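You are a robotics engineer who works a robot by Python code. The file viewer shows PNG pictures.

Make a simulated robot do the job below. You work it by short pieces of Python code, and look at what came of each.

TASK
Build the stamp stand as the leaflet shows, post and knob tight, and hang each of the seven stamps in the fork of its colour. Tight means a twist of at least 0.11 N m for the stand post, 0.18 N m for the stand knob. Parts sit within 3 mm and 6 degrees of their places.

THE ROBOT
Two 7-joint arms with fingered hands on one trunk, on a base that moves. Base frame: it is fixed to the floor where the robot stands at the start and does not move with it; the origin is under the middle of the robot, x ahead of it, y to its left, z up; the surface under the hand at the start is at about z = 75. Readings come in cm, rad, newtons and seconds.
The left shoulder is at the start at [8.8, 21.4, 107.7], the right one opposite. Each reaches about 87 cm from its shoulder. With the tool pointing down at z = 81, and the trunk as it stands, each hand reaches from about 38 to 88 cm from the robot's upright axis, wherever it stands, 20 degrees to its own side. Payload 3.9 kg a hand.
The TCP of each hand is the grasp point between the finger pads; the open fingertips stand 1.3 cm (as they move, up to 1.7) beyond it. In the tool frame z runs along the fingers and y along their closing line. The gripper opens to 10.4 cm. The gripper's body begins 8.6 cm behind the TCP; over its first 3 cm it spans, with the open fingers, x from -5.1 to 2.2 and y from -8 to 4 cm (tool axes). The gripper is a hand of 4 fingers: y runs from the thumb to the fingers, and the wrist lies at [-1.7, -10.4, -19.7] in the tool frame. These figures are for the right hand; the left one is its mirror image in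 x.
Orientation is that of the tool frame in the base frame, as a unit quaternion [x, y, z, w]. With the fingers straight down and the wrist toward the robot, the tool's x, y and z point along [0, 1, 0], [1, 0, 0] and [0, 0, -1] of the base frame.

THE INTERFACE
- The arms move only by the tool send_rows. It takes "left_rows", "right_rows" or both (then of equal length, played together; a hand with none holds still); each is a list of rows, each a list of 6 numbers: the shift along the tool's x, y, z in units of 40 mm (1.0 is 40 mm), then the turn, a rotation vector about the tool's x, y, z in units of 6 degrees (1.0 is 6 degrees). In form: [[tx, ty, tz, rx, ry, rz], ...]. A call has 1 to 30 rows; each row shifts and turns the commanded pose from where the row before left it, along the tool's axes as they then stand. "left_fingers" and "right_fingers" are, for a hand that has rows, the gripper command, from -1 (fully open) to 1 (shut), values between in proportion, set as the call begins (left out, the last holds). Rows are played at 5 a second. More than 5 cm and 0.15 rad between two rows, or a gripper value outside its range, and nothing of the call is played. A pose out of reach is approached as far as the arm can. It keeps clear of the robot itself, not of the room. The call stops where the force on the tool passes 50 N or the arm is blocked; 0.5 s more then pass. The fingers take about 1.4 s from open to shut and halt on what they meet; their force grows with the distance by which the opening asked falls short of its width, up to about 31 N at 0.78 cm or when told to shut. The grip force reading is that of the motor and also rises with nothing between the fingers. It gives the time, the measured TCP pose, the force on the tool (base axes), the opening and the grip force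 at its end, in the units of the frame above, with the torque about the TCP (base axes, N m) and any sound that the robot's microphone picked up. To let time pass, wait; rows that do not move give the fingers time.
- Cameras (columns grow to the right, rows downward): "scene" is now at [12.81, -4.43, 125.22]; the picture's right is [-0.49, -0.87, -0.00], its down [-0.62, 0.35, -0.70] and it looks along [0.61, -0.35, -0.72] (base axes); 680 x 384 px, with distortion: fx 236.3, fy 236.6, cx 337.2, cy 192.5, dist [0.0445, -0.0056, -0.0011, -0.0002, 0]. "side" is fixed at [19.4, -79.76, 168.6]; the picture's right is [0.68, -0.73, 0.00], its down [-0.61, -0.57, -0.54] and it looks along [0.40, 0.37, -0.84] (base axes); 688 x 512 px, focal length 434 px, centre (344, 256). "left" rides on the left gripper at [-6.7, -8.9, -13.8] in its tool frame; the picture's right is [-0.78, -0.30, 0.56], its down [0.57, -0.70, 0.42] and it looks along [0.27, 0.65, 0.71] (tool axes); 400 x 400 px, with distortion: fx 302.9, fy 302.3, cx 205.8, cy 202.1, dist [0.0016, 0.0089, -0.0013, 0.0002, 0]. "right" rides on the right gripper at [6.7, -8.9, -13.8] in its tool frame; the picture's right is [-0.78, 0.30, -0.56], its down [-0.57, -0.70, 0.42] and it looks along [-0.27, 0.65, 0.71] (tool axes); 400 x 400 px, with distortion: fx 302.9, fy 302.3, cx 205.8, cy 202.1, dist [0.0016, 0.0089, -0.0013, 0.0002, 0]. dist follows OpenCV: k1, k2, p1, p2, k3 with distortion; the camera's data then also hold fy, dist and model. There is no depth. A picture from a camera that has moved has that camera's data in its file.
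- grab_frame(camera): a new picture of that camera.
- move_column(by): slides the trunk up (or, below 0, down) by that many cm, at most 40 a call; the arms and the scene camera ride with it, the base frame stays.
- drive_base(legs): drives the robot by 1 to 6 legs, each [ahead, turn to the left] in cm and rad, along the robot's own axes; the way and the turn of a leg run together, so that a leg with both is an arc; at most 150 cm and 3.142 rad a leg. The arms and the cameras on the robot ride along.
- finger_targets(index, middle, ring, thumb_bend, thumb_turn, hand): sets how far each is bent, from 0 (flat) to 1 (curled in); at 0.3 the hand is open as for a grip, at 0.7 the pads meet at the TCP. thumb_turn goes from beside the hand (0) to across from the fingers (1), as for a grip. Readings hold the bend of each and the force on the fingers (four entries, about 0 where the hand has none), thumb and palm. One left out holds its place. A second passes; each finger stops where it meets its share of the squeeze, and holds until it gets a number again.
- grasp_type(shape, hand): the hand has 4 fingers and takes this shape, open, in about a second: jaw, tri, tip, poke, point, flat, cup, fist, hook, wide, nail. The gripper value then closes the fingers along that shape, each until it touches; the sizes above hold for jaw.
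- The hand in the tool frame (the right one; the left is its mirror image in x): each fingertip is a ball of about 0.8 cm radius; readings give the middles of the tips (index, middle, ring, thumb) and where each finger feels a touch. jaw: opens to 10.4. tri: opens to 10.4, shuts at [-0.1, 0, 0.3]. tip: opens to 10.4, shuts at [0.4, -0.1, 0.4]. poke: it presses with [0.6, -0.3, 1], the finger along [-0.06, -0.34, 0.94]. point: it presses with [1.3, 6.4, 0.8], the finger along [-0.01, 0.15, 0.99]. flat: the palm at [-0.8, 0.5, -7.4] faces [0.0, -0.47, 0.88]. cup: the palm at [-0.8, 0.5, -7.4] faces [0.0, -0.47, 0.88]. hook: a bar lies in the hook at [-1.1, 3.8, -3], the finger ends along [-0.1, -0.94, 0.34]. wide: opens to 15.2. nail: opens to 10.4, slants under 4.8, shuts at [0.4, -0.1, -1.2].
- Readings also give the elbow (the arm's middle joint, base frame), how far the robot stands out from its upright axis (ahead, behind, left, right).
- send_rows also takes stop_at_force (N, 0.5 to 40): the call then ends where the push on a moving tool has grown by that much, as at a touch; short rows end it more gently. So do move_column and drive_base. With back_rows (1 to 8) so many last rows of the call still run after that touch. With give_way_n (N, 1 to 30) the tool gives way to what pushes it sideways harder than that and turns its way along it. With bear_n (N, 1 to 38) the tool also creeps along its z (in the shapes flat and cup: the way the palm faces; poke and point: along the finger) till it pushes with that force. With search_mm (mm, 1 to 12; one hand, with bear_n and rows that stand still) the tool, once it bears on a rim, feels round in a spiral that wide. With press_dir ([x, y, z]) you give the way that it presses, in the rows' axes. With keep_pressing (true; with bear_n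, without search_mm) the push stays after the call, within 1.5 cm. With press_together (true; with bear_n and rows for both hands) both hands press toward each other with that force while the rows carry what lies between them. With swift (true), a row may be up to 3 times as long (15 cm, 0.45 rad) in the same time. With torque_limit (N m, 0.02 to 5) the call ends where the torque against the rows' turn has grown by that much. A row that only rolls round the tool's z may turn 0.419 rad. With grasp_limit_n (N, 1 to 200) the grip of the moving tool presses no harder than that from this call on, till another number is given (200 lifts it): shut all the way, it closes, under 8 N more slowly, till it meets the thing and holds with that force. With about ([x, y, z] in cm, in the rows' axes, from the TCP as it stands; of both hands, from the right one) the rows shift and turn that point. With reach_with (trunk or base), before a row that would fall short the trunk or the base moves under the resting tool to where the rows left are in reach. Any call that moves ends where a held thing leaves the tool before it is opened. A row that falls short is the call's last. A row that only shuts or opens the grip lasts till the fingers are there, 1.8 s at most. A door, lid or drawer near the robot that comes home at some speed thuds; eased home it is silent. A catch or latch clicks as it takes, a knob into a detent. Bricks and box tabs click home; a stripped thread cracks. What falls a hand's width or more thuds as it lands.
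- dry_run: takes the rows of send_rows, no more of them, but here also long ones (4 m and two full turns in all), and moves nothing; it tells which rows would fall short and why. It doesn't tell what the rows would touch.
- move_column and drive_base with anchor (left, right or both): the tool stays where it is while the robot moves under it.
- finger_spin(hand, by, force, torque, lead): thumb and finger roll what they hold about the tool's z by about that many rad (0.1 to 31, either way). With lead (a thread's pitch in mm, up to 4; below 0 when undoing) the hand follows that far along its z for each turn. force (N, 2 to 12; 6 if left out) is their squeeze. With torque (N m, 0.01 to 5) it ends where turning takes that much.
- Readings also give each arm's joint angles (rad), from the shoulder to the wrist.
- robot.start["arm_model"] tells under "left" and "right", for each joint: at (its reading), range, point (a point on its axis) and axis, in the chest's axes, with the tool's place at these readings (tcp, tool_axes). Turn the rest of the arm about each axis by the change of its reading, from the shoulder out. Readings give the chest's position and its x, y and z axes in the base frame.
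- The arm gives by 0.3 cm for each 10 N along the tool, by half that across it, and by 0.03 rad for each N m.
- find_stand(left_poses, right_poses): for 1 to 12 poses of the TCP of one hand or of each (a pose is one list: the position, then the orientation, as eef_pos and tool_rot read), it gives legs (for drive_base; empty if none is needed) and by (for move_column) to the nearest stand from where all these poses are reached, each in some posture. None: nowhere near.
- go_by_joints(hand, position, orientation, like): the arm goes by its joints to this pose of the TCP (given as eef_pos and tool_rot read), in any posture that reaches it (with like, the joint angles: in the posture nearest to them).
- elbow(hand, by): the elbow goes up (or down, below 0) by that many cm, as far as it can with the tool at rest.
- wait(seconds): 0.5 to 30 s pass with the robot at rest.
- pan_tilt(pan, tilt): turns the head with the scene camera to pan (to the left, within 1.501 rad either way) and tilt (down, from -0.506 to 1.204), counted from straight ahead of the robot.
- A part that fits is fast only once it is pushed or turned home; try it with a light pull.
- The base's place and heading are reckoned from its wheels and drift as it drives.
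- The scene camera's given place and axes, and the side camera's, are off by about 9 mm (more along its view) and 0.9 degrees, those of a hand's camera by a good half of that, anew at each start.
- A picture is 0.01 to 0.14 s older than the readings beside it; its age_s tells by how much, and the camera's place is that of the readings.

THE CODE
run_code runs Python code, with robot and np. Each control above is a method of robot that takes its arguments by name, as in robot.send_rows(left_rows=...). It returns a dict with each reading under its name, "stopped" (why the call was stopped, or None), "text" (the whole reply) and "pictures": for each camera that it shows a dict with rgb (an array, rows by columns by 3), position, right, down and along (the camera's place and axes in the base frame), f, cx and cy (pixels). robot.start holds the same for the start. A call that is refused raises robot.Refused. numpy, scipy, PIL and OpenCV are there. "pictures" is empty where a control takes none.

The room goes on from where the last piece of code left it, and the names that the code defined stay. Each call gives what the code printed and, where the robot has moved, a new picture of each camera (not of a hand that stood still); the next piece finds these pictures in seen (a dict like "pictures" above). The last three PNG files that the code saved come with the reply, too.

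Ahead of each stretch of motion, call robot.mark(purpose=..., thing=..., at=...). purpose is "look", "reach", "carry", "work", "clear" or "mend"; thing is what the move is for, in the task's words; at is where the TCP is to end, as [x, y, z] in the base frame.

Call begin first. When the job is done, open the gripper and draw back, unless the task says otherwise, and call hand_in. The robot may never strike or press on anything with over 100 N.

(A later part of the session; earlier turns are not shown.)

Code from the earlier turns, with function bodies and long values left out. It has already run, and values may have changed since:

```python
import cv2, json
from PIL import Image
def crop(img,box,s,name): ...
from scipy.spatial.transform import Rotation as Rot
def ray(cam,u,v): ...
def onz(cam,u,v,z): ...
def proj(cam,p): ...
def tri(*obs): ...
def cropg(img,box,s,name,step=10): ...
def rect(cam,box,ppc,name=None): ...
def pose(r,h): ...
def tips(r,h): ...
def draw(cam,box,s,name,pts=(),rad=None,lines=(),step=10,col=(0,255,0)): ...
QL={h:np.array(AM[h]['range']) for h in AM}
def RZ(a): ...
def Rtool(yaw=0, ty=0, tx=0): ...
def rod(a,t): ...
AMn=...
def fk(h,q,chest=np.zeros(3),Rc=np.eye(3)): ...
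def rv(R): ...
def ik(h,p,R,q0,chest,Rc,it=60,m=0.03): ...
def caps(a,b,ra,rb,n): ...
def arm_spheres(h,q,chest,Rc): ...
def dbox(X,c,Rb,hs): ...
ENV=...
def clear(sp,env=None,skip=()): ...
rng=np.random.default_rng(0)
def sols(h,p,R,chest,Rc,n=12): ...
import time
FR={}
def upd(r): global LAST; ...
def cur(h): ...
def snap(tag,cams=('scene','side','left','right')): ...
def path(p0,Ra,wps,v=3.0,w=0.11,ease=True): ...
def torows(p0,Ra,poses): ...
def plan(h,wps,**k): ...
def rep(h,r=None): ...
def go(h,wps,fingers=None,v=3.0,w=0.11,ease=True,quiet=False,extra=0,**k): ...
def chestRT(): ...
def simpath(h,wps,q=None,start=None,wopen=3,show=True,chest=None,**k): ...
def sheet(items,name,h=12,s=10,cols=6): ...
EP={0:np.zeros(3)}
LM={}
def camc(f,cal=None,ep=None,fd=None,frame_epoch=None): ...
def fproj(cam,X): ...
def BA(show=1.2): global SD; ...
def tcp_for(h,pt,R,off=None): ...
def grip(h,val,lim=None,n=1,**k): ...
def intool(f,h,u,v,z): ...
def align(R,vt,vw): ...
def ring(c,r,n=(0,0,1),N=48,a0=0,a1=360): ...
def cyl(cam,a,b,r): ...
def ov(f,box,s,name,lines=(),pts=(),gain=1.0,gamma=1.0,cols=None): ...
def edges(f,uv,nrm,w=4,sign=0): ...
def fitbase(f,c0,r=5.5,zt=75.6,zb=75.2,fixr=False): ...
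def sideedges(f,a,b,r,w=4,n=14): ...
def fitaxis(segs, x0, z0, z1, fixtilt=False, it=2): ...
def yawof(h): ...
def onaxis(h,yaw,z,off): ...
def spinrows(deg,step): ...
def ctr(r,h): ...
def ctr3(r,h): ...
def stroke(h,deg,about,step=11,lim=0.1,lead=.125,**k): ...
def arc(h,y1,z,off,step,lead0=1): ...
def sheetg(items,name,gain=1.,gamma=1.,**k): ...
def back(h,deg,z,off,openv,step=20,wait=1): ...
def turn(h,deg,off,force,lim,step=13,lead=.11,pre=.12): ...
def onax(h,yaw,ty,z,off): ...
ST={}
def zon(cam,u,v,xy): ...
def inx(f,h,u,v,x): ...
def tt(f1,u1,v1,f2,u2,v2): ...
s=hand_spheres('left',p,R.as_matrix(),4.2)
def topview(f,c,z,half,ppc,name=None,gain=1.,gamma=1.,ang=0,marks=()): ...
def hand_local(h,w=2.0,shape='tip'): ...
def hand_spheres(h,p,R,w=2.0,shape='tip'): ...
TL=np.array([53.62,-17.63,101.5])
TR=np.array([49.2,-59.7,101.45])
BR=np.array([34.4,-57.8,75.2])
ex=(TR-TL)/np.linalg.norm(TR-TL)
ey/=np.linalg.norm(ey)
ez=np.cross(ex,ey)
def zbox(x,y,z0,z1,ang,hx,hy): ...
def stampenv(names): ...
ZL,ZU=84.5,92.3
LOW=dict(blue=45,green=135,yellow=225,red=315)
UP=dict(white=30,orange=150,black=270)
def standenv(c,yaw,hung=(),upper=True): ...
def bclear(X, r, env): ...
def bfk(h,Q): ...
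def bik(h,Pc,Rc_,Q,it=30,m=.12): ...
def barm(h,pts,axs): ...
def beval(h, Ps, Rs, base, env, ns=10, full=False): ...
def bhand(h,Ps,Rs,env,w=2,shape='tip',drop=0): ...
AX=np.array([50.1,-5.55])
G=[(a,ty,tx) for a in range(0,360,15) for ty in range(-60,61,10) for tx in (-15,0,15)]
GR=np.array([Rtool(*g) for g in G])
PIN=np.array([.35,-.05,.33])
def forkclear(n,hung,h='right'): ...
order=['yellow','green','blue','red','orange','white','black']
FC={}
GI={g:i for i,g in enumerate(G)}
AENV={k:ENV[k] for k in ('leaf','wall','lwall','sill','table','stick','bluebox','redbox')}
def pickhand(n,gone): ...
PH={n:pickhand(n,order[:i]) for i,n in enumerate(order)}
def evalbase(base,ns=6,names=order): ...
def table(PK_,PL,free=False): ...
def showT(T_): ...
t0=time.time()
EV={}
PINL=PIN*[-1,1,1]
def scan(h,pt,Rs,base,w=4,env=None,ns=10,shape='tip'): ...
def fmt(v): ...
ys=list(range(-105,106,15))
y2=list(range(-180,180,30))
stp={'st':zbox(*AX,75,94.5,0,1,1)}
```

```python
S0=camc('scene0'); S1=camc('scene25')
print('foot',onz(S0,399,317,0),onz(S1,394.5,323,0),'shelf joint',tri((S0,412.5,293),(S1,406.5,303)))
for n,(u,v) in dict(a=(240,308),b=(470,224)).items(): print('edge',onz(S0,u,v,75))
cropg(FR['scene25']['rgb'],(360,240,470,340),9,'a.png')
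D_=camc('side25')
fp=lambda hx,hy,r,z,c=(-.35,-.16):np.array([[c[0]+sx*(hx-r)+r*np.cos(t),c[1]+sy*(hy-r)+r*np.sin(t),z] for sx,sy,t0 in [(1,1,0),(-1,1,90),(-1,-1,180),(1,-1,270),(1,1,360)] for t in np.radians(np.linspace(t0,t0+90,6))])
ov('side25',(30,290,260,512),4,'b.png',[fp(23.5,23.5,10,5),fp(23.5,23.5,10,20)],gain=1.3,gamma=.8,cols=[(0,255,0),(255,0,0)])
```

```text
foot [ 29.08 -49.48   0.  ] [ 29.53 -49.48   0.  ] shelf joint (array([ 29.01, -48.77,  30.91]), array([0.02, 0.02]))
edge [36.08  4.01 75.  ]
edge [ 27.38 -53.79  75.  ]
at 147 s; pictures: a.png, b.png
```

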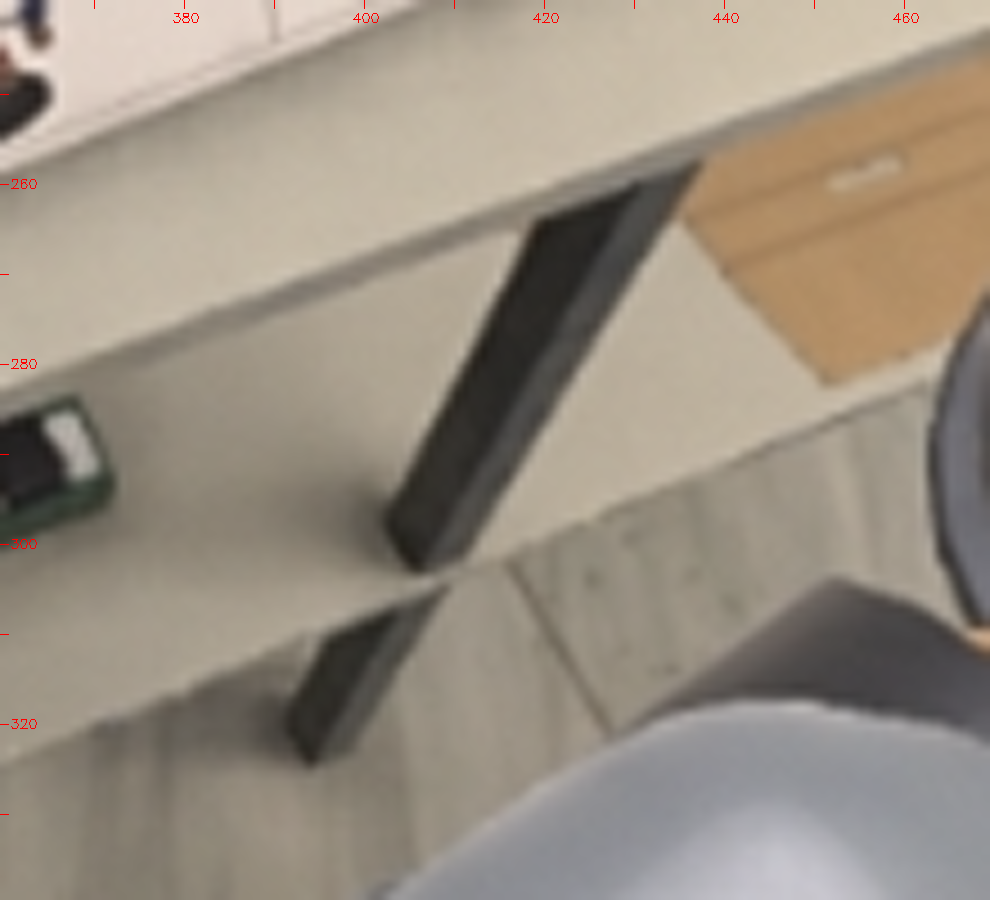

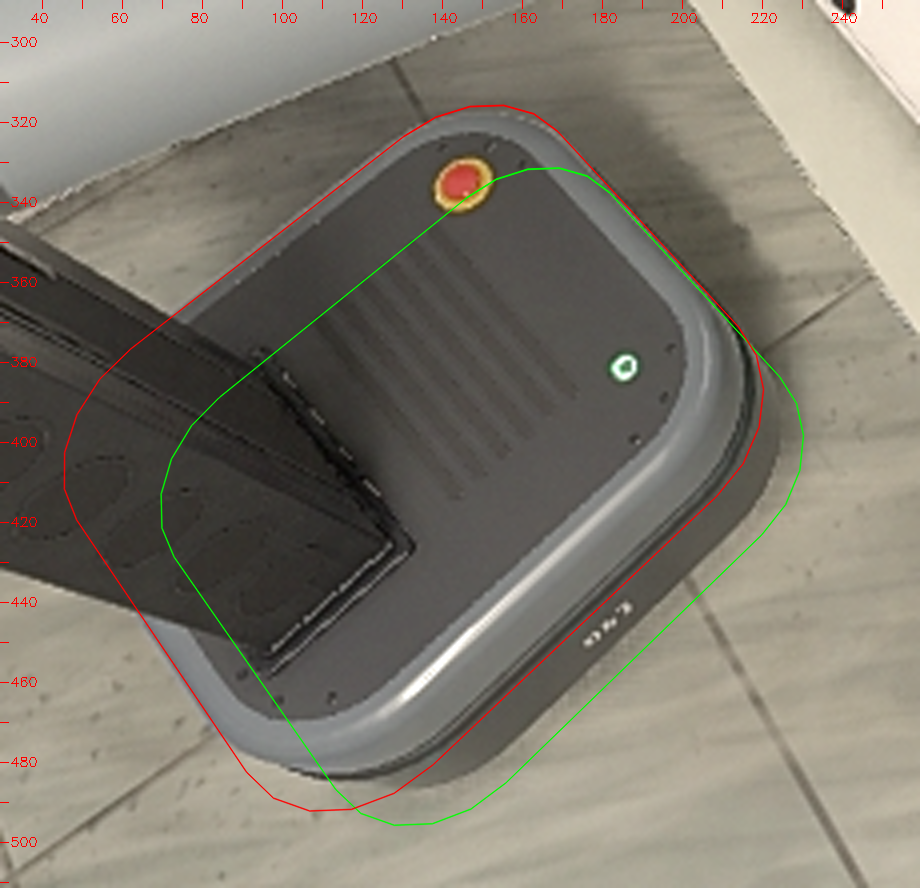

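```python
for base in [(8,-25,116,-8),(10,-21,116,-6),(8,-25,122,-8)]:
    q=RZ(-base[3])[:2,:2]@(np.array([29.2,-49.2])-base[:2]); print(base,'leg clear %.1f'%(np.linalg.norm(np.maximum(np.abs(q)-[13.5,11.5],0))-10)); print('        ',' '.join('%4d'%y for y in ys))
    print('s4 pick ',fmt(scan('left',(73.2,-29.2,76.1),[Rtool(y,-25) for y in ys],base,env=stp)))
    print('s4 top  ',fmt(scan('left',(*AX,96),[Rtool(y,-25) for y in ys],base)))
    print('s4 down ',fmt(scan('left',(*AX,85.2),[Rtool(y,-25) for y in ys],base)))
    print('spacer  ',fmt(scan('left',(62.9,-15.5,81),[Rtool(y,-20) for y in ys],base,env=stp)))
    print('knob R  ',fmt(scan('right',(67.2,-70.4,75.9),[Rtool(y) for y in ys],base)))
    print('turn R  ',fmt(scan('right',(*AX,95),[Rtool(y) for y in y2],base)))
    EV[base]=evalbase(base); showT(table(*EV[base]))
```

```text
(8, -25, 116, -8) leg clear 4.4
         -105  -90  -75  -60  -45  -30  -15    0   15   30   45   60   75   90  105
s4 pick     .    .    .  2.4  2.0  2.1  2.6  3.0  3.1    .  3.2    .  3.5  2.9    .
s4 top    8.0  8.2  8.5  9.2  9.9 10.7 11.4    .    .    .    .    .    .  8.7  8.1
s4 down   8.0  8.5  9.3 10.3 11.3 12.2 12.9 12.4    .    .    .    .  5.4  3.2  1.1
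spacer    4.7  3.9  3.5  3.4  3.8  4.1  1.5  0.2  0.5  0.1    .    .    .    .  0.2
knob R    4.3  5.7  6.6  6.7  6.2  5.5  5.2  5.3  5.7  6.2  7.0  6.2    .    .    .
turn R      .    .    .    .  8.4  7.7  8.7  9.6  7.7  7.1  8.4  8.4
           0   15   30   45   60   75   90  105  120  135  150  165  180  195  210  225  240  255  270  285  300  315  330  345
 yellow  4.0  4.0  4.0  4.0  4.0  4.0  0.7  2.2  4.0  4.0  4.0  4.0  4.0  4.0  4.0  4.0  4.0  4.0  4.0  3.4  2.7  3.7  2.3  4.0
  green  2.9  2.7  3.0  3.3  3.5  2.6    .  4.0  3.6  3.0  4.0  4.0  3.9  3.5  3.0  2.9  3.3  3.5  3.5  3.5  3.5  3.9  3.5  3.4
   blue  3.0  3.4  3.5  3.1  2.9  2.1  4.0  4.0  4.0  4.0  4.0  4.0  4.0  4.0  3.7  3.3  3.4  4.0  4.0  3.5  4.0  4.0  3.2  4.0
    red  3.5    .  3.4  3.0    .  4.0  4.0  4.0  4.0  4.0  4.0  4.0  4.0  4.0  3.5  3.5  3.3  3.4  3.2  2.5  2.8  3.5  4.0  4.0
 orange  3.9  4.0  4.0  3.9  3.9  3.9  3.9  3.9  3.9  3.9  3.9  3.9  3.9  3.9  3.9  4.0  4.0  4.0  3.9  3.9  3.9  3.9  3.9  3.9
  white  4.0  4.0  4.0  4.0  4.0  3.4  4.0  4.0  4.0  4.0  4.0  4.0  4.0  4.0  4.0  4.0  4.0  4.0  3.9  4.0  4.0  4.0  4.0  4.0
  black  4.0  4.0  4.0  4.0  4.0  4.0  4.0  4.0  4.0  4.0  4.0  4.0  4.0  4.0  4.0  4.0  4.0  4.0  4.0  4.0  4.0  4.0  4.0  4.0
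(10, -21, 116, -6) leg clear 6.9
         -105  -90  -75  -60  -45  -30  -15    0   15   30   45   60   75   90  105
s4 pick     .    .    .  2.4  2.0  2.1  2.6  3.0  3.1  3.0  0.5  3.2  1.9    .    .
s4 top    8.0  8.2  8.5  9.2  9.9 10.7 11.4    .    .    .    .    .    .    .  8.1
s4 down   8.0  8.5  9.3 10.3 11.3 12.2 12.9 12.4    .    .    .    .  5.4  3.2  0.8
spacer    4.7  3.9  3.5  3.4  3.8  4.1  1.5  0.2  0.5  0.1    .    .    .    .  0.2
knob R    4.2  5.7  6.6  5.6  6.2  5.5  5.2  5.3  5.7  6.2  7.0  7.9    .    .    .
turn R   11.4 10.2  8.6  8.1  8.4  7.7  8.7  9.6  7.7  7.1  8.4  8.4
           0   15   30   45   60   75   90  105  120  135  150  165  180  195  210  225  240  255  270  285  300  315  330  345
 yellow  4.0  4.0  4.0  4.0  4.0  4.0  4.0  4.0  4.0  4.0  4.0  4.0  4.0  4.0  4.0  4.0  4.0  4.0  4.0  3.7  4.0  3.8  4.0  4.0
  green  3.5  3.4  3.4  3.3  3.5  3.5  3.5  3.3  3.6  3.9  4.0  4.0  3.6  3.5  3.3  3.5  3.5  3.5  3.5  3.5  3.8  4.0  3.9  3.9
   blue  4.0  4.0  4.0  4.0  4.0  4.0  4.0  4.0  4.0  4.0  4.0  4.0  4.0  4.0  3.7  3.7  4.0  4.0  4.0  4.0  4.0  4.0  4.0  4.0
    red  4.0  3.5  3.5  3.9  4.0  4.0  4.0  4.0  4.0  4.0  4.0  4.0  4.0  4.0  3.5  3.7  3.9  3.7  3.2  3.5  3.9  4.0  4.0  4.0
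 orange  4.0  4.0  4.0  4.0  4.0  4.0  4.0  3.9  3.9  3.9  3.9  3.9  3.9  3.9  4.0  4.0  4.0  4.0  4.0  3.9  3.9  3.9  3.9  3.9
  white  4.0  4.0  4.0  4.0  4.0  4.0  4.0  4.0  4.0  4.0  4.0  4.0  4.0  4.0  4.0  4.0  4.0  4.0  3.9  4.0  4.0  4.0  4.0  4.0
  black  4.0  4.0  4.0  4.0  4.0  4.0  4.0  4.0  4.0  4.0  4.0  4.0  4.0  4.0  4.0  4.0  4.0  4.0  4.0  4.0  4.0  4.0  4.0  4.0
(8, -25, 122, -8) leg clear 4.4
         -105  -90  -75  -60  -45  -30  -15    0   15   30   45   60   75   90  105
s4 pick     .    .    .    .  2.0  2.1  2.6  3.0  3.1  3.2  3.1  3.3    .    .    .
s4 top    8.0  8.2  8.5  9.2  9.9 10.7 11.4 12.2    .    .    .    .    .  8.7  8.1
s4 down   8.0  8.5  9.3 10.3 11.3 12.2 12.9 12.4 11.7    .  5.9  6.2  5.4  3.2  1.7
spacer    4.7  3.9  3.5  3.4  3.8  4.1  1.5  0.2  0.5  0.1    .    .    .    .  0.2
knob R    2.2  5.8  6.6  6.8  6.2  5.5  5.2  5.3  5.7  6.2  7.0    .    .    .    .
turn R      .    .    .    .    .  7.7  8.7  9.6  7.7  7.1  8.4  8.4
           0   15   30   45   60   75   90  105  120  135  150  165  180  195  210  225  240  255  270  285  300  315  330  345
 yellow  4.0  4.0  4.0  4.0  4.0    .    .  1.4  4.0  4.0  4.0  4.0  4.0  4.0  4.0  4.0  4.0  4.0  4.0  3.4  2.7  2.7  2.3  4.0
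  green  2.9  2.7  3.0  3.3  3.5    .    .  0.6  1.3  2.6  4.0  4.0  3.9  3.4  3.0  2.9  3.3  3.5  3.5  3.5  3.3  3.6  3.4  3.4
   blue  1.9  2.3  2.3  2.3  1.9  2.6  2.6  4.0  4.0  4.0  4.0  4.0  4.0  4.0  3.7  2.9  3.4  4.0  4.0  4.0  4.0  4.0  4.0  4.0
    red  0.1    .    .  1.0    .    .  3.2  4.0  4.0  4.0  4.0  4.0  4.0  4.0  4.0  2.8  0.1  1.0  3.2  2.5  3.3  3.3  3.3  2.6
 orange  3.9  4.0  4.0  3.9  3.9  3.9  3.9  3.9  3.9  3.9  3.9  3.9  3.9  3.9  3.9  3.9  4.0  4.0  3.9  3.9  3.9  3.9  3.9  3.9
  white  4.0  4.0  4.0  4.0  3.6  3.4  3.6  4.0  4.0  4.0  4.0  4.0  4.0  4.0  4.0  4.0  4.0  4.0  4.0  4.0  4.0  4.0  4.0  4.0
  black  4.0  4.0  4.0  4.0  4.0  4.0  4.0  4.0  4.0  4.0  4.0  4.0  4.0  4.0  4.0  4.0  4.0  4.0  4.0  4.0  4.0  4.0  4.0  4.0
at 147 s; pictures: none, as the robot has not moved
```

```python
BASE=(10,-21,116,-5)
def allsol(h,pt,R,base=None,env=None,ns=60,top=8):
    base=base or BASE; cl,Q=beval(h,(np.array(pt)-R@(PIN if h=='right' else PINL))[None],R[None],base,{**AENV,**(env or {})},ns,full=True); cl=cl[0];Q=Q[0]; out=[]
    for i in np.argsort(-cl):
        if cl[i]<-3 or any(np.abs(Q[i]-q).max()<.35 for c,q in out): continue
        out.append((cl[i],Q[i]))
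    for c,q in out[:top]: print('   %.1f'%c,q,'elbow',fk(h,q,np.array(base[:3],float),RZ(base[3]))[2][3].round(0))
    return out
for lab,pt,R in [('pick',(73.2,-29.2,76.1),Rtool(-15,-25)),('pick0',(73.2,-29.2,76.1),Rtool(0,-25)),('top',(*AX,96),Rtool(-25,-25)),('down',(*AX,85.2),Rtool(-25,-25))]:
    print(lab); allsol('left',pt,R,env=stp)
```

```text
pick
   6.9 [ 1.75  0.34 -2.45  1.13 -1.94 -0.09 -1.23] elbow [ 50.  -4. 121.]
   6.9 [ 1.32  0.64 -1.77  1.13 -1.57  0.24 -2.32] elbow [ 49.   6. 112.]
   6.4 [ 1.48  0.58 -2.09  1.15 -1.14  0.07 -2.5 ] elbow [ 50.   4. 115.]
   6.1 [ 1.74  0.37 -2.32  1.21 -2.62  0.05 -0.63] elbow [ 50.  -4. 121.]
   5.8 [ 1.    0.63 -1.25  1.14 -1.91  0.49 -2.44] elbow [ 46.   9. 105.]
   5.6 [ 1.46  0.61 -2.15  1.31 -0.09 -0.12  2.74] elbow [ 49.   5. 115.]
   5.5 [ 1.5   0.58 -2.18  1.19 -0.75 -0.01 -2.83] elbow [ 50.   4. 116.]
   4.9 [ 1.39  0.64 -2.04  1.38  0.22 -0.2   2.34] elbow [ 49.   6. 114.]
pick0
   7.1 [ 1.28  0.64 -1.6   1.28 -2.3   0.53 -1.5 ] elbow [ 49.   6. 112.]
   6.6 [ 1.54  0.54 -1.97  1.27 -2.26  0.4  -1.16] elbow [ 50.   2. 117.]
   5.4 [ 1.58  0.54 -2.29  1.45  0.13 -0.39  2.88] elbow [ 50.   2. 118.]
   5.2 [ 1.73  0.4  -2.25  1.27 -2.34  0.3  -0.77] elbow [ 50.  -3. 121.]
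   4.9 [ 1.    0.63 -1.21  1.29 -2.4   0.67 -1.79] elbow [ 46.   9. 105.]
   3.3 [ 1.41  0.63 -2.05  1.48  0.27 -0.49  2.51] elbow [ 49.   6. 114.]
   1.0 [ 0.75  0.52 -0.85  1.31 -2.54  0.79 -2.05] elbow [42.  8. 99.]
   1.0 [ 1.18  0.67 -1.74  1.5   0.35 -0.6   2.14] elbow [ 47.   8. 109.]
top
   18.1 [ 0.66  2.12 -1.13  2.39 -0.66  0.32  2.75] elbow [ 21.  27. 129.]
down
   11.0 [ 0.22  1.8  -0.89  2.21 -1.02  0.21  2.88] elbow [ 25.  29. 121.]
   10.9 [ 1.28  1.85 -2.14  2.39 -0.01 -0.05  1.78] elbow [ 26.  28. 124.]
   10.9 [ 0.65  1.83 -1.38  2.24 -0.86  0.14  2.71] elbow [ 25.  28. 122.]
   10.9 [ 1.11  1.84 -1.91  2.28 -0.65  0.08  2.47] elbow [ 26.  28. 123.]
   10.9 [-0.82  2.33  0.35  2.23 -2.73 -0.06 -1.19] elbow [ 31.  22. 131.]
   10.8 [-0.77  2.33  0.31  2.38  2.74  0.08 -0.38] elbow [ 31.  21. 132.]
at 147 s; pictures: none, as the robot has not moved
```

```python
for lab,pt,R in [('top',(*AX,96),Rtool(-60,-25)),('down',(*AX,85.2),Rtool(-60,-25)),('top',(*AX,96),Rtool(-80,-25)),('down',(*AX,85.2),Rtool(-80,-25))]:
    print(lab); allsol('left',pt,R,env=stp,top=4)
def T_(h,pt,R): return (np.array(pt,float)-R@(PIN if h=='right' else PINL),R)
def show(o,k=2): print(np.array([np.r_[x[0],x[4],x[1],x[2][0],x[3][0]] for x in o])[list(range(0,len(o)-1,k))+[-1]])
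w1=[T_('left',(50.5,0,86),Rtool(-25,-35)),T_('left',(52,6,108),Rtool(-10,-25))]
o=simpath('left',w1); show(o,3)
cB=(np.array(BASE[:3],float),RZ(BASE[3])); st2=(RZ(-5)@(w1[-1][0]-[-.35,-.16,0])+[10,-21,0],RZ(-5)@w1[-1][1]); print(st2[0])
w2=[T_('left',(72,-24,95),Rtool(-12,-25)),T_('left',(73.2,-29.2,84),Rtool(-12,-25)),T_('left',(73.2,-29.2,76.1),Rtool(-12,-25)),T_('left',(73.2,-29.2,88),Rtool(-12,-25)),T_('left',(66,-12,98),Rtool(-40,-25)),T_('left',(*AX,97),Rtool(-70,-25)),T_('left',(*AX,85.2),Rtool(-70,-25))]
o=simpath('left',w2,q=o[-1][4],start=st2,chest=cB); show(o,2)
```

```text
top
   18.5 [-0.65  2.15  0.55  2.18  2.74 -0.74 -0.64] elbow [ 28.  24. 130.]
   18.5 [-0.5   2.32 -0.    2.12  0.04  0.72  1.83] elbow [ 29.  22. 133.]
   17.9 [-1.03  2.05  0.95  2.19  2.56 -0.78 -0.51] elbow [ 27.  26. 128.]
   17.7 [ 2.29  1.78 -2.45  2.3   2.49 -0.74 -0.53] elbow [ 28.  26. 129.]
down
   11.0 [ 0.37  1.53 -0.86  1.93 -0.91  0.81  2.33] elbow [ 28.  28. 114.]
   11.0 [ 0.68  1.62 -1.25  1.96 -0.74  0.71  2.21] elbow [ 30.  28. 118.]
   11.0 [ 0.98  1.64 -1.61  1.99 -0.62  0.65  2.11] elbow [ 31.  27. 120.]
   11.0 [ 1.39  1.63 -2.08  2.02 -0.44  0.58  1.95] elbow [ 32.  26. 123.]
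top
   18.4 [ 2.13  1.55 -2.28  2.11  2.73 -0.94 -0.91] elbow [ 33.  23. 131.]
   18.4 [ 0.25  0.99 -0.03  2.18  1.89 -1.66 -0.28] elbow [ 30.  23. 101.]
   18.4 [ 1.92  1.6  -2.35  1.96 -0.44  0.99  1.93] elbow [ 33.  24. 128.]
   18.4 [-0.78  2.45  0.28  1.93  0.    0.98  1.66] elbow [ 33.  19. 133.]
down
   10.8 [ 0.43  1.31 -0.77  1.76 -1.06  1.19  2.2 ] elbow [ 31.  26. 109.]
   10.8 [ 0.72  1.44 -1.17  1.79 -0.85  1.04  2.08] elbow [ 33.  26. 114.]
   10.8 [ 1.    1.49 -1.53  1.82 -0.7   0.95  1.98] elbow [ 34.  26. 118.]
   10.8 [ 1.33  1.49 -1.94  1.85 -0.53  0.86  1.85] elbow [ 36.  25. 121.]
max ik err 11.95 arm (np.float64(8.866939803446979), 'lwall') hand (np.float64(9.883560910492399), 'rack') q end [ 2.62  1.   -2.54  2.04 -2.83 -0.14 -0.22]
[[ 50.16  -4.6   82.37   1.68   0.79  -2.04   1.7   -2.62  -0.04  -1.02   0.01  10.5    9.88]
 [ 50.83   0.86  86.8    1.89   0.92  -2.19   1.83  -2.59  -0.07  -0.98   0.     8.87  14.64]
 [ 51.41   3.99  93.39   2.23   0.94  -2.42   1.95  -2.51  -0.07  -0.86   0.    10.79  17.8 ]
 [ 51.89   6.   101.6    2.53   0.96  -2.54   2.06  -2.83  -0.07  -0.36   7.42  12.56  21.33]
 [ 52.13   6.44 108.15   2.62   1.    -2.54   2.04  -2.83  -0.14  -0.22  11.95  12.32  22.81]]
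[ 62.85 -19.   108.15]
max ik err 10.26 arm (np.float64(3.225723292096087), 'bluebox') hand (np.float64(1.5139538774635009), 'bluebox') q end [ 1.92  1.16 -2.54  1.84 -2.83 -0.73 -1.6 ]
[[ 63.66 -19.19 107.44   2.59   0.98  -2.54   2.    -2.83  -0.14  -0.32   9.69  14.9    8.65]
 [ 67.44 -20.36 103.67   2.5    0.87  -2.54   1.9   -2.83  -0.11  -0.27  10.26  13.99   9.53]
 [ 70.77 -22.06  98.96   2.41   0.68  -2.54   1.77  -2.83  -0.07  -0.19   2.29  12.37   6.24]
 [ 72.36 -24.1   94.02   2.28   0.56  -2.5    1.66  -2.82  -0.01  -0.16   0.    10.45   5.42]
 [ 73.11 -27.31  88.75   2.14   0.44  -2.46   1.54  -2.82   0.05  -0.15   0.     7.41   7.37]
 [ 73.34 -28.76  83.05   1.98   0.36  -2.42   1.42  -2.83   0.1   -0.19   0.01   6.68   5.48]
 [ 73.34 -28.76  76.46   1.78   0.33  -2.36   1.28  -2.83   0.13  -0.31   0.     3.23   1.51]
 [ 73.34 -28.76  80.02   1.89   0.36  -2.39   1.36  -2.79   0.11  -0.3    0.     5.88   3.65]
 [ 73.34 -28.76  87.44   2.1    0.38  -2.45   1.47  -2.71   0.04  -0.25   0.     7.04   7.  ]
 [ 72.78 -26.74  91.55   2.16   0.53  -2.43   1.53  -2.79  -0.08  -0.33   0.     9.91   5.7 ]
 [ 70.96 -20.98  95.17   2.22   0.76  -2.45   1.64  -2.83  -0.25  -0.52   0.01  11.31   5.82]
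 [ 68.33 -14.65  97.6    2.29   0.94  -2.54   1.7   -2.83  -0.44  -0.73   0.18  13.55   7.9 ]
 [ 65.02 -10.71  98.14   2.24   1.09  -2.54   1.71  -2.83  -0.62  -0.96   1.94  15.07  11.08]
 [ 58.18  -7.78  97.94   2.2    1.21  -2.54   1.77  -2.83  -0.8   -1.17   4.71  18.13   8.41]
 [ 51.75  -5.77  97.49   2.14   1.25  -2.54   1.8   -2.83  -0.96  -1.34   7.31  18.65   7.32]
 [ 50.55  -5.44  96.     2.1    1.21  -2.54   1.8   -2.83  -1.    -1.42   7.27  18.09   7.31]
 [ 50.55  -5.44  89.59   1.99   1.19  -2.54   1.83  -2.83  -0.83  -1.54   5.16  15.85   7.51]
 [ 50.55  -5.44  85.35   1.92   1.16  -2.54   1.84  -2.83  -0.73  -1.6    3.47  14.58   8.22]]
at 147 s; pictures: none, as the robot has not moved
```

```python
for lab,pt,R in [('s4 pick -15',(73.2,-29.2,76.1),Rtool(-15,25)),('s4 pick 30',(73.2,-29.2,76.1),Rtool(30,25)),('s4 pick 75',(73.2,-29.2,76.1),Rtool(75,25)),('top -30',(*AX,96),Rtool(-30,25)),('down -30',(*AX,85.2),Rtool(-30,25)),('down 0',(*AX,85.2),Rtool(0,25)),('knob',(67.2,-70.4,75.9),Rtool(0)),('turn -90',(*AX,95),Rtool(-90)),('turn 0',(*AX,95),Rtool(0)),('turn 90',(*AX,95),Rtool(90)),('turn 180',(*AX,95),Rtool(180))]:
    print(lab,'hand %.1f'%bhand('right',(np.array(pt)-R@PIN)[None],R[None],{k:v for k,v in ENV.items() if k!='table'},4)[0]); allsol('right',pt,R,env=stp,top=5,ns=100)
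```

```text
s4 pick -15 hand 6.6
   4.5 [ 1.72  0.51 -2.26  1.38 -2.48  0.36 -0.63] elbow [ 45. -49. 122.]
   3.9 [ 1.52  0.68 -1.96  1.38 -2.38  0.45 -1.06] elbow [ 44. -54. 118.]
   0.8 [ 1.24  0.77 -1.58  1.39 -2.38  0.57 -1.41] elbow [ 42. -58. 112.]
   -1.5 [ 1.55  0.67 -2.28  1.54  0.1  -0.45  2.88] elbow [ 44. -55. 118.]
s4 pick 30 hand 5.7
   6.5 [ 1.62  0.45 -2.31  0.98 -2.74 -0.47 -0.94] elbow [ 46. -48. 118.]
   4.9 [ 1.47  0.62 -1.93  1.15  2.74 -0.36 -0.46] elbow [ 44. -53. 116.]
   2.9 [ 1.37  0.67 -1.77  1.23  2.37 -0.37 -0.22] elbow [ 43. -55. 114.]
   2.1 [ 1.59  0.54 -2.45  1.25  1.    0.4   1.52] elbow [ 45. -51. 118.]
   1.4 [ 1.48  0.62 -2.28  1.19  0.62  0.36  1.75] elbow [ 44. -54. 116.]
s4 pick 75 hand -0.2
top -30 hand 4.6
   8.2 [ 1.54  0.25 -1.26  1.88 -2.35  1.77 -0.73] elbow [ 46. -42. 117.]
   8.2 [ 1.98  0.28 -1.54  1.84 -2.    1.45 -0.5 ] elbow [ 44. -39. 129.]
   8.2 [ 2.4   0.21 -1.81  1.82 -1.7   1.08 -0.38] elbow [ 37. -33. 137.]
   5.9 [ 1.76  0.31 -1.61  2.17  0.9  -1.63  2.88] elbow [ 46. -42. 123.]
   5.2 [ 1.39  0.24 -1.45  2.13  0.63 -1.88  2.64] elbow [ 45. -43. 112.]
down -30 hand 2.4
   8.2 [ 1.65  0.15 -1.61  1.76 -2.34  1.51 -0.47] elbow [ 46. -38. 118.]
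   8.2 [ 2.08  0.03 -1.85  1.72 -2.01  1.19 -0.24] elbow [ 42. -32. 128.]
   8.0 [ 2.45 -0.09 -2.11  2.06  1.08 -0.89 -2.82] elbow [ 36. -26. 133.]
   5.9 [ 1.48  0.2  -1.78  2.02  0.59 -1.63  2.88] elbow [ 46. -41. 113.]
   4.7 [ 0.65  0.07 -1.42  1.88 -0.13 -1.82  2.16] elbow [ 34. -43.  93.]
down 0 hand 1.8
   7.7 [ 1.97  0.27 -1.86  1.89 -2.35  0.89 -0.57] elbow [ 44. -39. 128.]
   7.7 [ 2.38  0.02 -2.06  1.86 -2.29  0.63 -0.14] elbow [ 38. -29. 134.]
   7.7 [ 1.83  0.35 -2.06  2.11  0.41 -0.99  2.82] elbow [ 46. -43. 124.]
   7.5 [ 1.6   0.4  -1.63  1.91 -2.46  1.09 -0.9 ] elbow [ 46. -45. 119.]
   6.1 [ 2.3   0.1  -2.31  2.08  0.35 -0.7  -2.88] elbow [ 40. -32. 133.]
knob hand 3.8
   11.0 [ 1.24  1.35 -2.11  1.31 -0.1   0.1   2.06] elbow [ 30. -70. 118.]
   11.0 [ 1.13  1.36 -1.93  1.24 -0.5   0.18  2.39] elbow [ 29. -70. 117.]
   11.0 [ 0.96  1.36 -1.63  1.18 -0.87  0.28  2.64] elbow [ 28. -70. 115.]
   11.0 [ 0.69  1.31 -1.15  1.14 -1.27  0.43  2.81] elbow [ 26. -71. 111.]
   9.7 [ 1.29  1.34 -2.17  1.38  0.25  0.04  1.73] elbow [ 30. -69. 118.]
turn -90 hand 6.6
   13.5 [ 2.04 -0.16 -1.71  0.9  -1.17  1.89 -0.34] elbow [ 41. -27. 124.]
   10.5 [ 2.26 -0.19 -1.99  0.94 -0.8   1.73 -0.43] elbow [ 38. -25. 128.]
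   5.9 [ 2.5  -0.28 -2.27  1.   -0.4   1.6  -0.59] elbow [ 33. -22. 131.]
   4.4 [ 2.54 -0.28 -1.94  1.19  2.63 -1.57  2.88] elbow [ 32. -21. 132.]
turn 0 hand 7.2
   11.9 [ 1.99  0.28 -1.55  1.7  -1.86  1.34 -1.31] elbow [ 44. -39. 129.]
   11.2 [ 1.58  0.24 -1.24  1.73 -2.22  1.67 -1.48] elbow [ 46. -41. 118.]
   10.3 [ 2.45  0.19 -1.9   1.69 -1.46  0.92 -1.27] elbow [ 36. -33. 138.]
   9.5 [ 2.49  0.22 -1.92  2.07  1.43 -0.88  2.32] elbow [ 35. -33. 139.]
   9.2 [ 2.14  0.3  -1.75  2.07  1.24 -1.22  2.24] elbow [ 42. -38. 133.]
turn 90 hand 5.6
   8.8 [ 1.45  0.5  -1.32  1.6  -1.41  0.89  2.77] elbow [ 45. -50. 116.]
   8.8 [ 2.54  0.21 -2.16  1.66 -2.55 -0.44 -1.38] elbow [ 35. -33. 140.]
   8.8 [ 2.29  0.42 -1.93  1.87  2.69 -0.27 -0.56] elbow [ 40. -40. 137.]
   8.8 [ 2.12  0.51 -1.83  1.95  2.12 -0.32 -0.13] elbow [ 42. -44. 134.]
   8.8 [ 1.83  0.58 -1.62  1.98  1.72 -0.55  0.08] elbow [ 44. -48. 127.]
turn 180 hand 9.9
   15.9 [ 1.98  0.02 -1.64  1.06  2.68 -1.55 -1.98] elbow [ 43. -32. 126.]
   13.1 [ 1.7   0.04 -1.3   1.14  2.26 -1.69 -1.78] elbow [ 45. -35. 119.]
   12.8 [ 2.2  -0.09 -2.35  0.99  0.18  1.53  0.62] elbow [ 40. -29. 128.]
   12.0 [ 1.98  0.   -2.03  0.91 -0.24  1.57  0.81] elbow [ 43. -32. 124.]
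   10.2 [ 1.74  0.01 -1.64  0.83 -0.69  1.69  0.98] elbow [ 45. -34. 119.]
at 147 s; pictures: none, as the robot has not moved
```

```python
w1=[T_('left',(52,-1.5,84),Rtool(-27,-33)),T_('left',(52,5,95),Rtool(-25,-15)),T_('left',(46,12,109),Rtool(-20,0))]
o=simpath('left',w1); show(o,3)
print([round((np.linalg.norm((s:=hand_spheres('left',a,b,4.3,'tri'))[s[:,2]<96,:2]-AX,axis=1)-s[s[:,2]<96,3]).min(),1) for a,b in path(*cur('left'),w1) if a[2]<95])
d_=robot.dry_run(left_rows=plan('left',w1))['text']; print(d_)
if d_.startswith('every'):
    robot.mark(purpose='clear',thing='stand post',at=w1[-1][0].tolist())
    r=upd(robot.send_rows(left_rows=[[0.]*6]+plan('left',w1),left_fingers=.1)); rep('left')
    snap('26')
```

```text
max ik err 8.02 arm (np.float64(1.7891416596057468), 'lwall') hand (np.float64(9.502759247094863), 'rack') q end [ 2.59  1.51 -2.32  2.15 -1.35  0.82 -2.51]
[[ 50.6   -4.59  82.21   1.69   0.77  -2.05   1.68  -2.62  -0.05  -1.02   0.02  10.94   9.5 ]
 [ 52.26   0.94  86.47   1.98   0.81  -2.28   1.79  -2.6   -0.06  -0.95   0.    12.14  13.35]
 [ 52.23   5.05  94.63   2.45   0.73  -2.54   1.97  -2.71  -0.05  -0.65   0.    17.93  18.57]
 [ 50.52   8.87 102.02   2.3    1.31  -2.29   2.01  -1.29   0.51  -2.56   0.     3.7   23.55]
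 [ 46.7   11.96 108.54   2.56   1.49  -2.32   2.14  -1.34   0.78  -2.52   0.     2.    25.36]
 [ 46.17  12.31 109.33   2.59   1.51  -2.32   2.15  -1.35   0.82  -2.51   0.01   1.79  25.43]]
[np.float64(2.2), np.float64(3.0), np.float64(4.3), np.float64(5.4), np.float64(6.5), np.float64(7.7), np.float64(8.8)]
left hand would fall short: row 8, 9, 10, 11, 12, 13, 14 (row 8: joint 3, 5 at its end (1 is at the shoulder); short by 1.1 cm and 0.017 rad; another posture of the arm reaches the last pose; with reach_with the robot looks for a place from which the rows are in reach)
left fingertips at the last pose, as now bent (base frame): [[47.3, 11.2, 108.6], [48.0, 12.9, 108.6], [47.0, 15.3, 115.3], [45.2, 12.8, 108.7]]
at 147 s; pictures: scene, side
```

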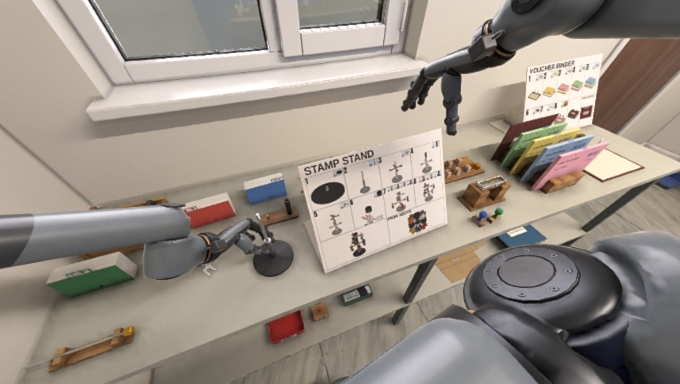

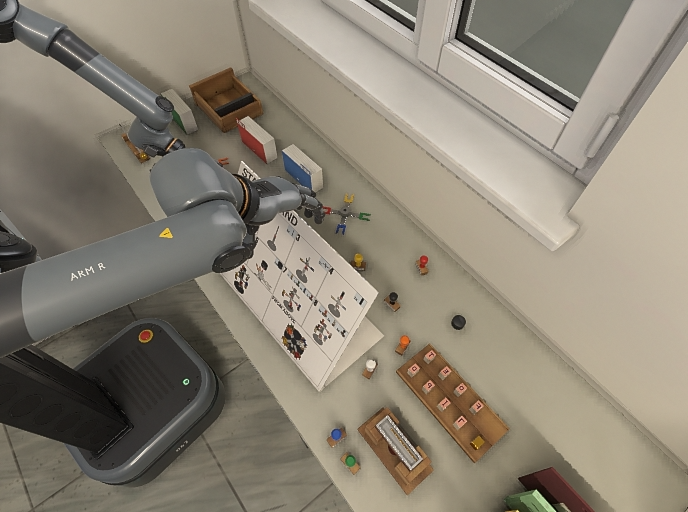

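```python
for w1 in [[T_('left',(50.5,-2,84),Rtool(-8,-28)),T_('left',(51,0,93),Rtool(0,-8)),T_('left',(52,2,107),Rtool(0,0))],
           [T_('left',(50.6,-2.5,84.5),Rtool(-10,-24)),T_('left',(51,-.5,91),Rtool(-5,-5)),T_('left',(53,3,107),Rtool(-5,0))]]:
    o=simpath('left',w1); show(o,3)
    print([round((np.linalg.norm((s:=hand_spheres('left',a,b,4.3,'tri'))[s[:,2]<96,:2]-AX,axis=1)-s[s[:,2]<96,3]).min(),1) for a,b in path(*cur('left'),w1) if a[2]<95])
    print(robot.dry_run(left_rows=plan('left',w1))['text'])
```

```text
max ik err 0.02 arm (np.float64(8.685761559199541), 'lwall') hand (np.float64(9.617451405704509), 'rack') q end [ 2.41  0.96 -2.08  1.86 -1.44  0.93 -1.86]
[[ 50.12  -5.02  81.95   1.67   0.78  -2.02   1.7   -2.61   0.    -1.03   0.02  10.6    9.62]
 [ 50.54  -2.    83.58   1.71   0.88  -1.98   1.89  -2.52   0.37  -1.01   0.     8.69  11.71]
 [ 50.9   -0.13  89.97   2.07   0.81  -2.12   1.95  -2.07   0.6   -1.19   0.    13.42  15.91]
 [ 51.38   1.23  98.5    2.29   0.86  -2.13   1.93  -1.67   0.75  -1.55   0.    13.96  17.08]
 [ 51.97   2.25 106.34   2.39   0.95  -2.09   1.87  -1.46   0.91  -1.83   0.    12.65  18.67]
 [ 52.05   2.35 107.33   2.41   0.96  -2.08   1.86  -1.44   0.93  -1.86   0.    12.56  19.02]]
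[np.float64(2.0), np.float64(1.8), np.float64(2.2), np.float64(3.0), np.float64(3.8), np.float64(4.4), np.float64(5.0), np.float64(5.4)]
every row is in reach
left fingertips at the last pose, as now bent (base frame): [[53.4, 1.6, 106.5], [53.4, 3.5, 106.5], [51.7, 5.4, 113.2], [50.8, 2.4, 106.6]]
max ik err 0.02 arm (np.float64(10.707206911436703), 'lwall') hand (np.float64(9.580221270374189), 'rack') q end [ 2.48  0.96 -2.23  1.85 -1.33  0.78 -2.02]
[[ 50.14  -5.11  81.97   1.67   0.77  -2.03   1.7   -2.61   0.    -1.02   0.02  10.83   9.58]
 [ 50.62  -2.64  83.85   1.81   0.8   -2.06   1.87  -2.48   0.34  -1.     0.    11.16  11.7 ]
 [ 50.95  -0.75  88.71   2.16   0.68  -2.22   1.9   -2.05   0.51  -1.17   0.    17.29  15.18]
 [ 51.5    0.97  95.82   2.36   0.73  -2.28   1.91  -1.65   0.58  -1.55   0.    17.67  16.46]
 [ 52.6    2.73 104.14   2.46   0.91  -2.25   1.88  -1.4    0.71  -1.91   0.    14.02  18.63]
 [ 53.08   3.34 107.33   2.48   0.96  -2.23   1.85  -1.33   0.78  -2.02   0.    13.03  19.85]]
[np.float64(2.0), np.float64(1.9), np.float64(2.1), np.float64(2.7), np.float64(3.3), np.float64(3.8), np.float64(4.3), np.float64(4.9), np.float64(5.5)]
every row is in reach
left fingertips at the last pose, as now bent (base frame): [[54.4, 2.4, 106.5], [54.6, 4.3, 106.5], [53.0, 6.3, 113.2], [51.9, 3.5, 106.6]]
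at 147 s; pictures: scene, side
```

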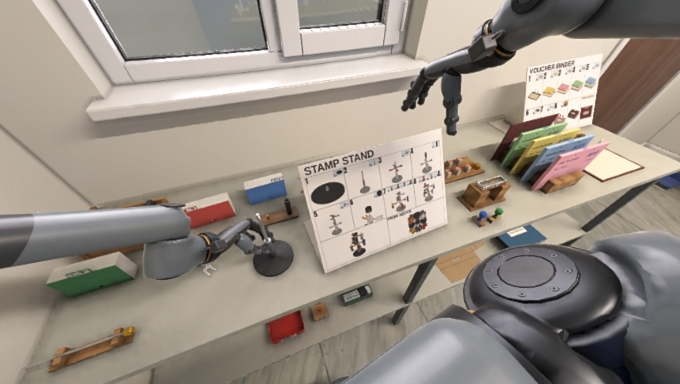

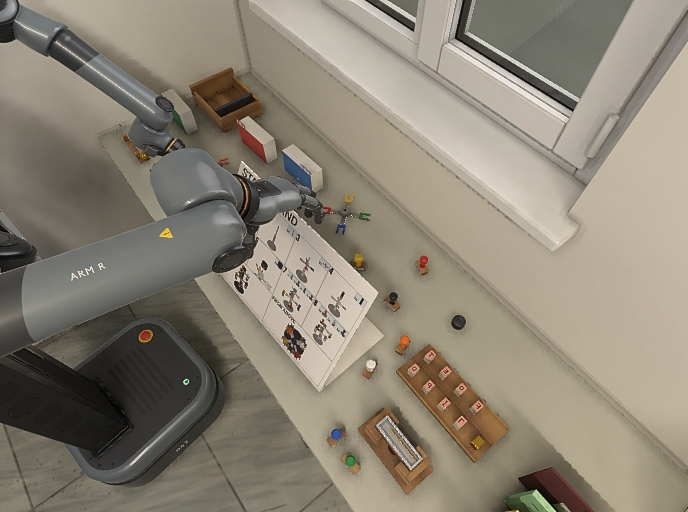

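```python
robot.mark(purpose='clear',thing='stand post',at=w1[-1][0].tolist())
r=upd(robot.send_rows(left_rows=[[0.]*6]*2+plan('left',w1),left_fingers=.1)); rep('left')
snap('26')
print(fitbase('scene26',np.r_[AX,0],zt=75.6,zb=75.1),fitbase('left26',np.r_[AX,0],zt=75.6,zb=75.1))
```

```text
left t 152.0 pos [ 53.16   3.25 106.87] z [-0.007, 0.002, -1.0] yaw -5.5 F [-0.4, 0.2, 0.5] T [-0.02, 0.01, 0.0] w 4.66 gf 0.1 stop None
   tips [[-0.95, 3.11, 0.43], [1.07, 3.07, 0.38], [3.03, -0.74, -5.41], [0.04, -3.26, 0.31]] ff [0.0, 0.1, 0.0, 0.1, 0.1, 0.0] q [2.323, 1.031, -2.033, 1.852, -1.461, 0.901, -2.004] chest [-0.05, 0.09, 115.62]
(array([50.17, -5.53]), np.float64(5.607740325288961), np.int64(72), np.float64(0.016986684938459895)) (array([50.11, -5.48]), np.float64(5.640696696227683), np.int64(24), np.float64(0.012443905908607))
at 152 s; pictures: scene, left, side
```

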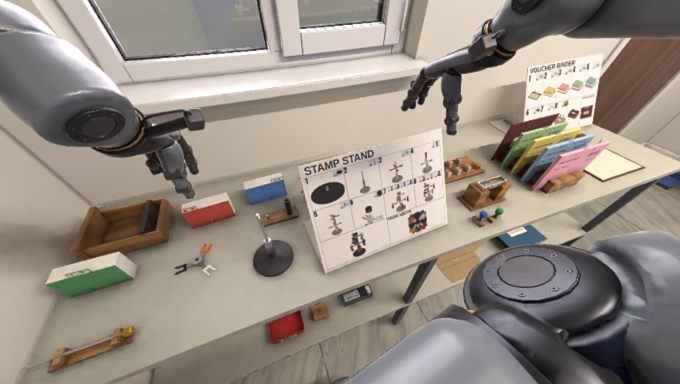

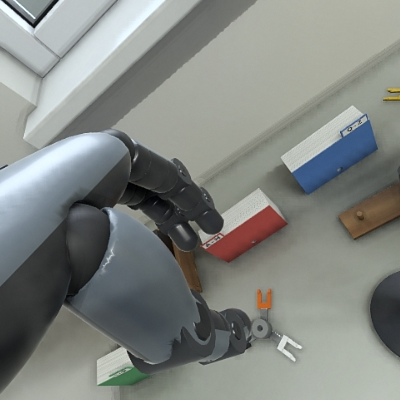

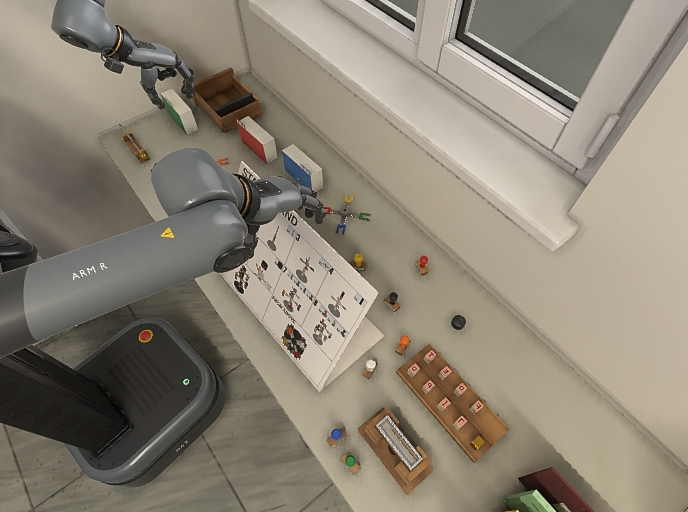

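```python
c=camc('left8')
for u,v in [(205,8),(165,42),(15,180),(60,150),(380,92)]: print((u,v),onz(c,u,v,0))
c=camc('side26')
for u,v in [(0,511),(200,511),(0,430)]: print((u,v),onz(c,u,v,0),onz(c,u,v,110))
Image.fromarray(np.hstack([cv2.resize(FR[f]['rgb'],None,fx=1.8,fy=1.8) for f in ('left8','left9')])).save('a.png')
```

```text
(205, 8) [-158.25   77.59    0.  ]
(165, 42) [-173.54   43.86   -0.  ]
(15, 180) [-235.55 -135.94    0.  ]
(60, 150) [-199.36  -77.64    0.  ]
(380, 92) [-6.78 61.76  0.  ]
(0, 511) [-55.09   9.94   0.  ] [ -6.08 -48.5  110.  ]
(200, 511) [ -9.19 -39.3    0.  ] [  9.84 -65.57 110.  ]
(0, 430) [-43.78  35.51   0.  ] [ -2.16 -39.62 110.  ]
at 152 s; pictures: a.png
```

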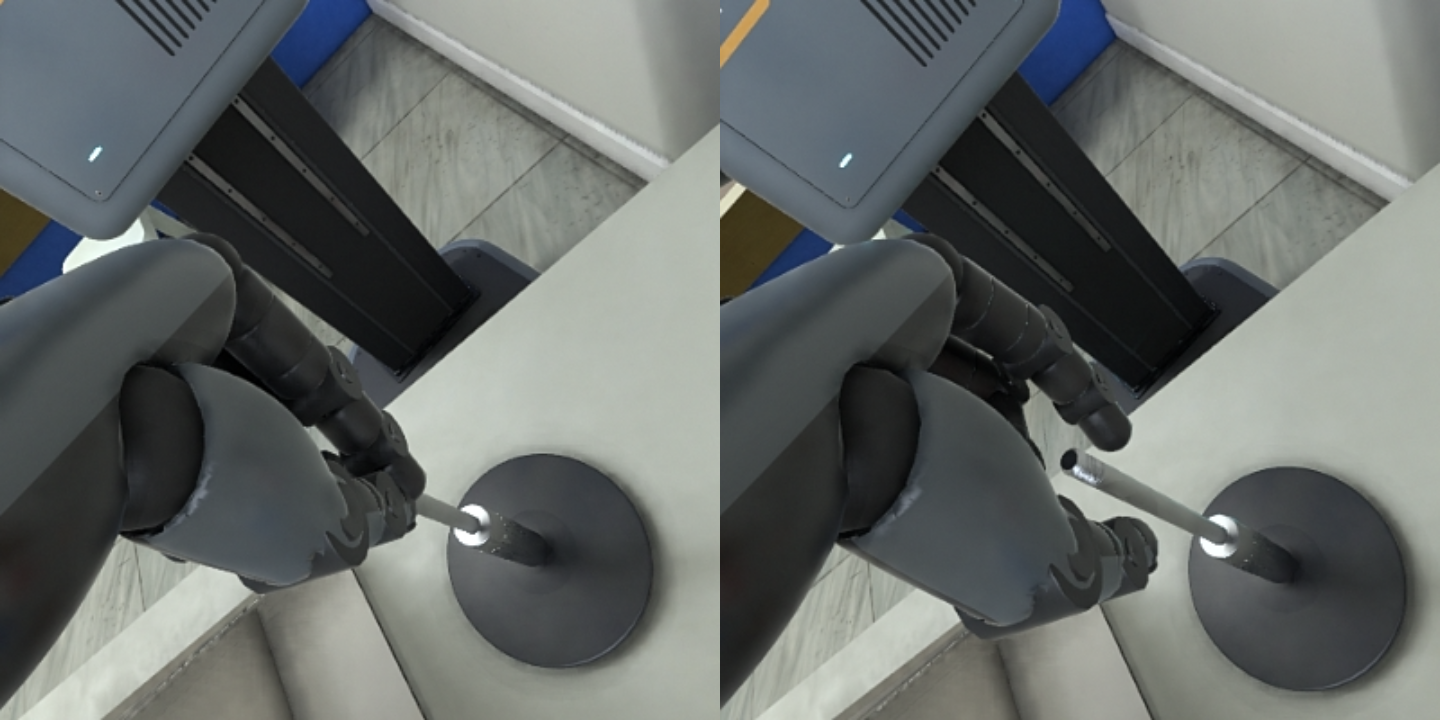

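```python
robot.mark(purpose='reach',thing='four-fork spider',at=[73.2,-29.2,76.5])
r=upd(robot.drive_base(legs=[[0,-1.344],[15,0],[10.05,1.257]])); print(r['stopped'],r['robot x, y, heading']); rep('left'); rep('right')
EPOCH=1; EP[1]=np.zeros(3)
snap('27')
it=[(n,f,*proj(camc(f),LM[n])) for f,ns in [('scene27',['TL','spT','s3','bb3','BR','blueS','greenS','rk1']),('left27',['s4','spT','bb2','yelS']),('right27',['redS','knob','blueS'])] for n in ns]
sheet(it,'a.png',h=20,s=6)
```

```text
None [10.75, -20.83, -0.088]
left t 159.9 pos [ 63.68 -22.33 106.84] z [-0.007, 0.005, -1.0] yaw -10.5 F [0.1, 0.5, 0.0] T [0.0, 0.0, 0.01] w 4.66 gf 0.0 stop None
   tips [[-0.95, 3.11, 0.43], [1.07, 3.07, 0.38], [3.03, -0.74, -5.41], [0.04, -3.26, 0.31]] ff [0.0, 0.1, 0.0, 0.0, 0.0, 0.1] q [2.321, 1.031, -2.032, 1.85, -1.464, 0.904, -2.002] chest [10.34, -20.8, 115.6]
right t 159.9 pos [ 48.3  -67.95 112.45] z [0.001, -0.001, -1.0] yaw -5.3 F [-0.6, -0.9, -0.5] T [0.0, -0.01, -0.01] w 10.39 gf 0.1 stop None
   tips [[1.17, 5.88, 0.22], [-1.11, 5.96, 0.43], [-3.51, 5.95, 0.02], [0.03, -5.96, 0.07]] ff [0.0, 0.0, 0.1, 0.0, 0.1, 0.0] q [0.817, 2.562, -1.007, 2.014, -0.684, 0.764, 2.819] chest [10.34, -20.8, 115.6]
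at 160 s; pictures: scene, right, left, side, a.png
```

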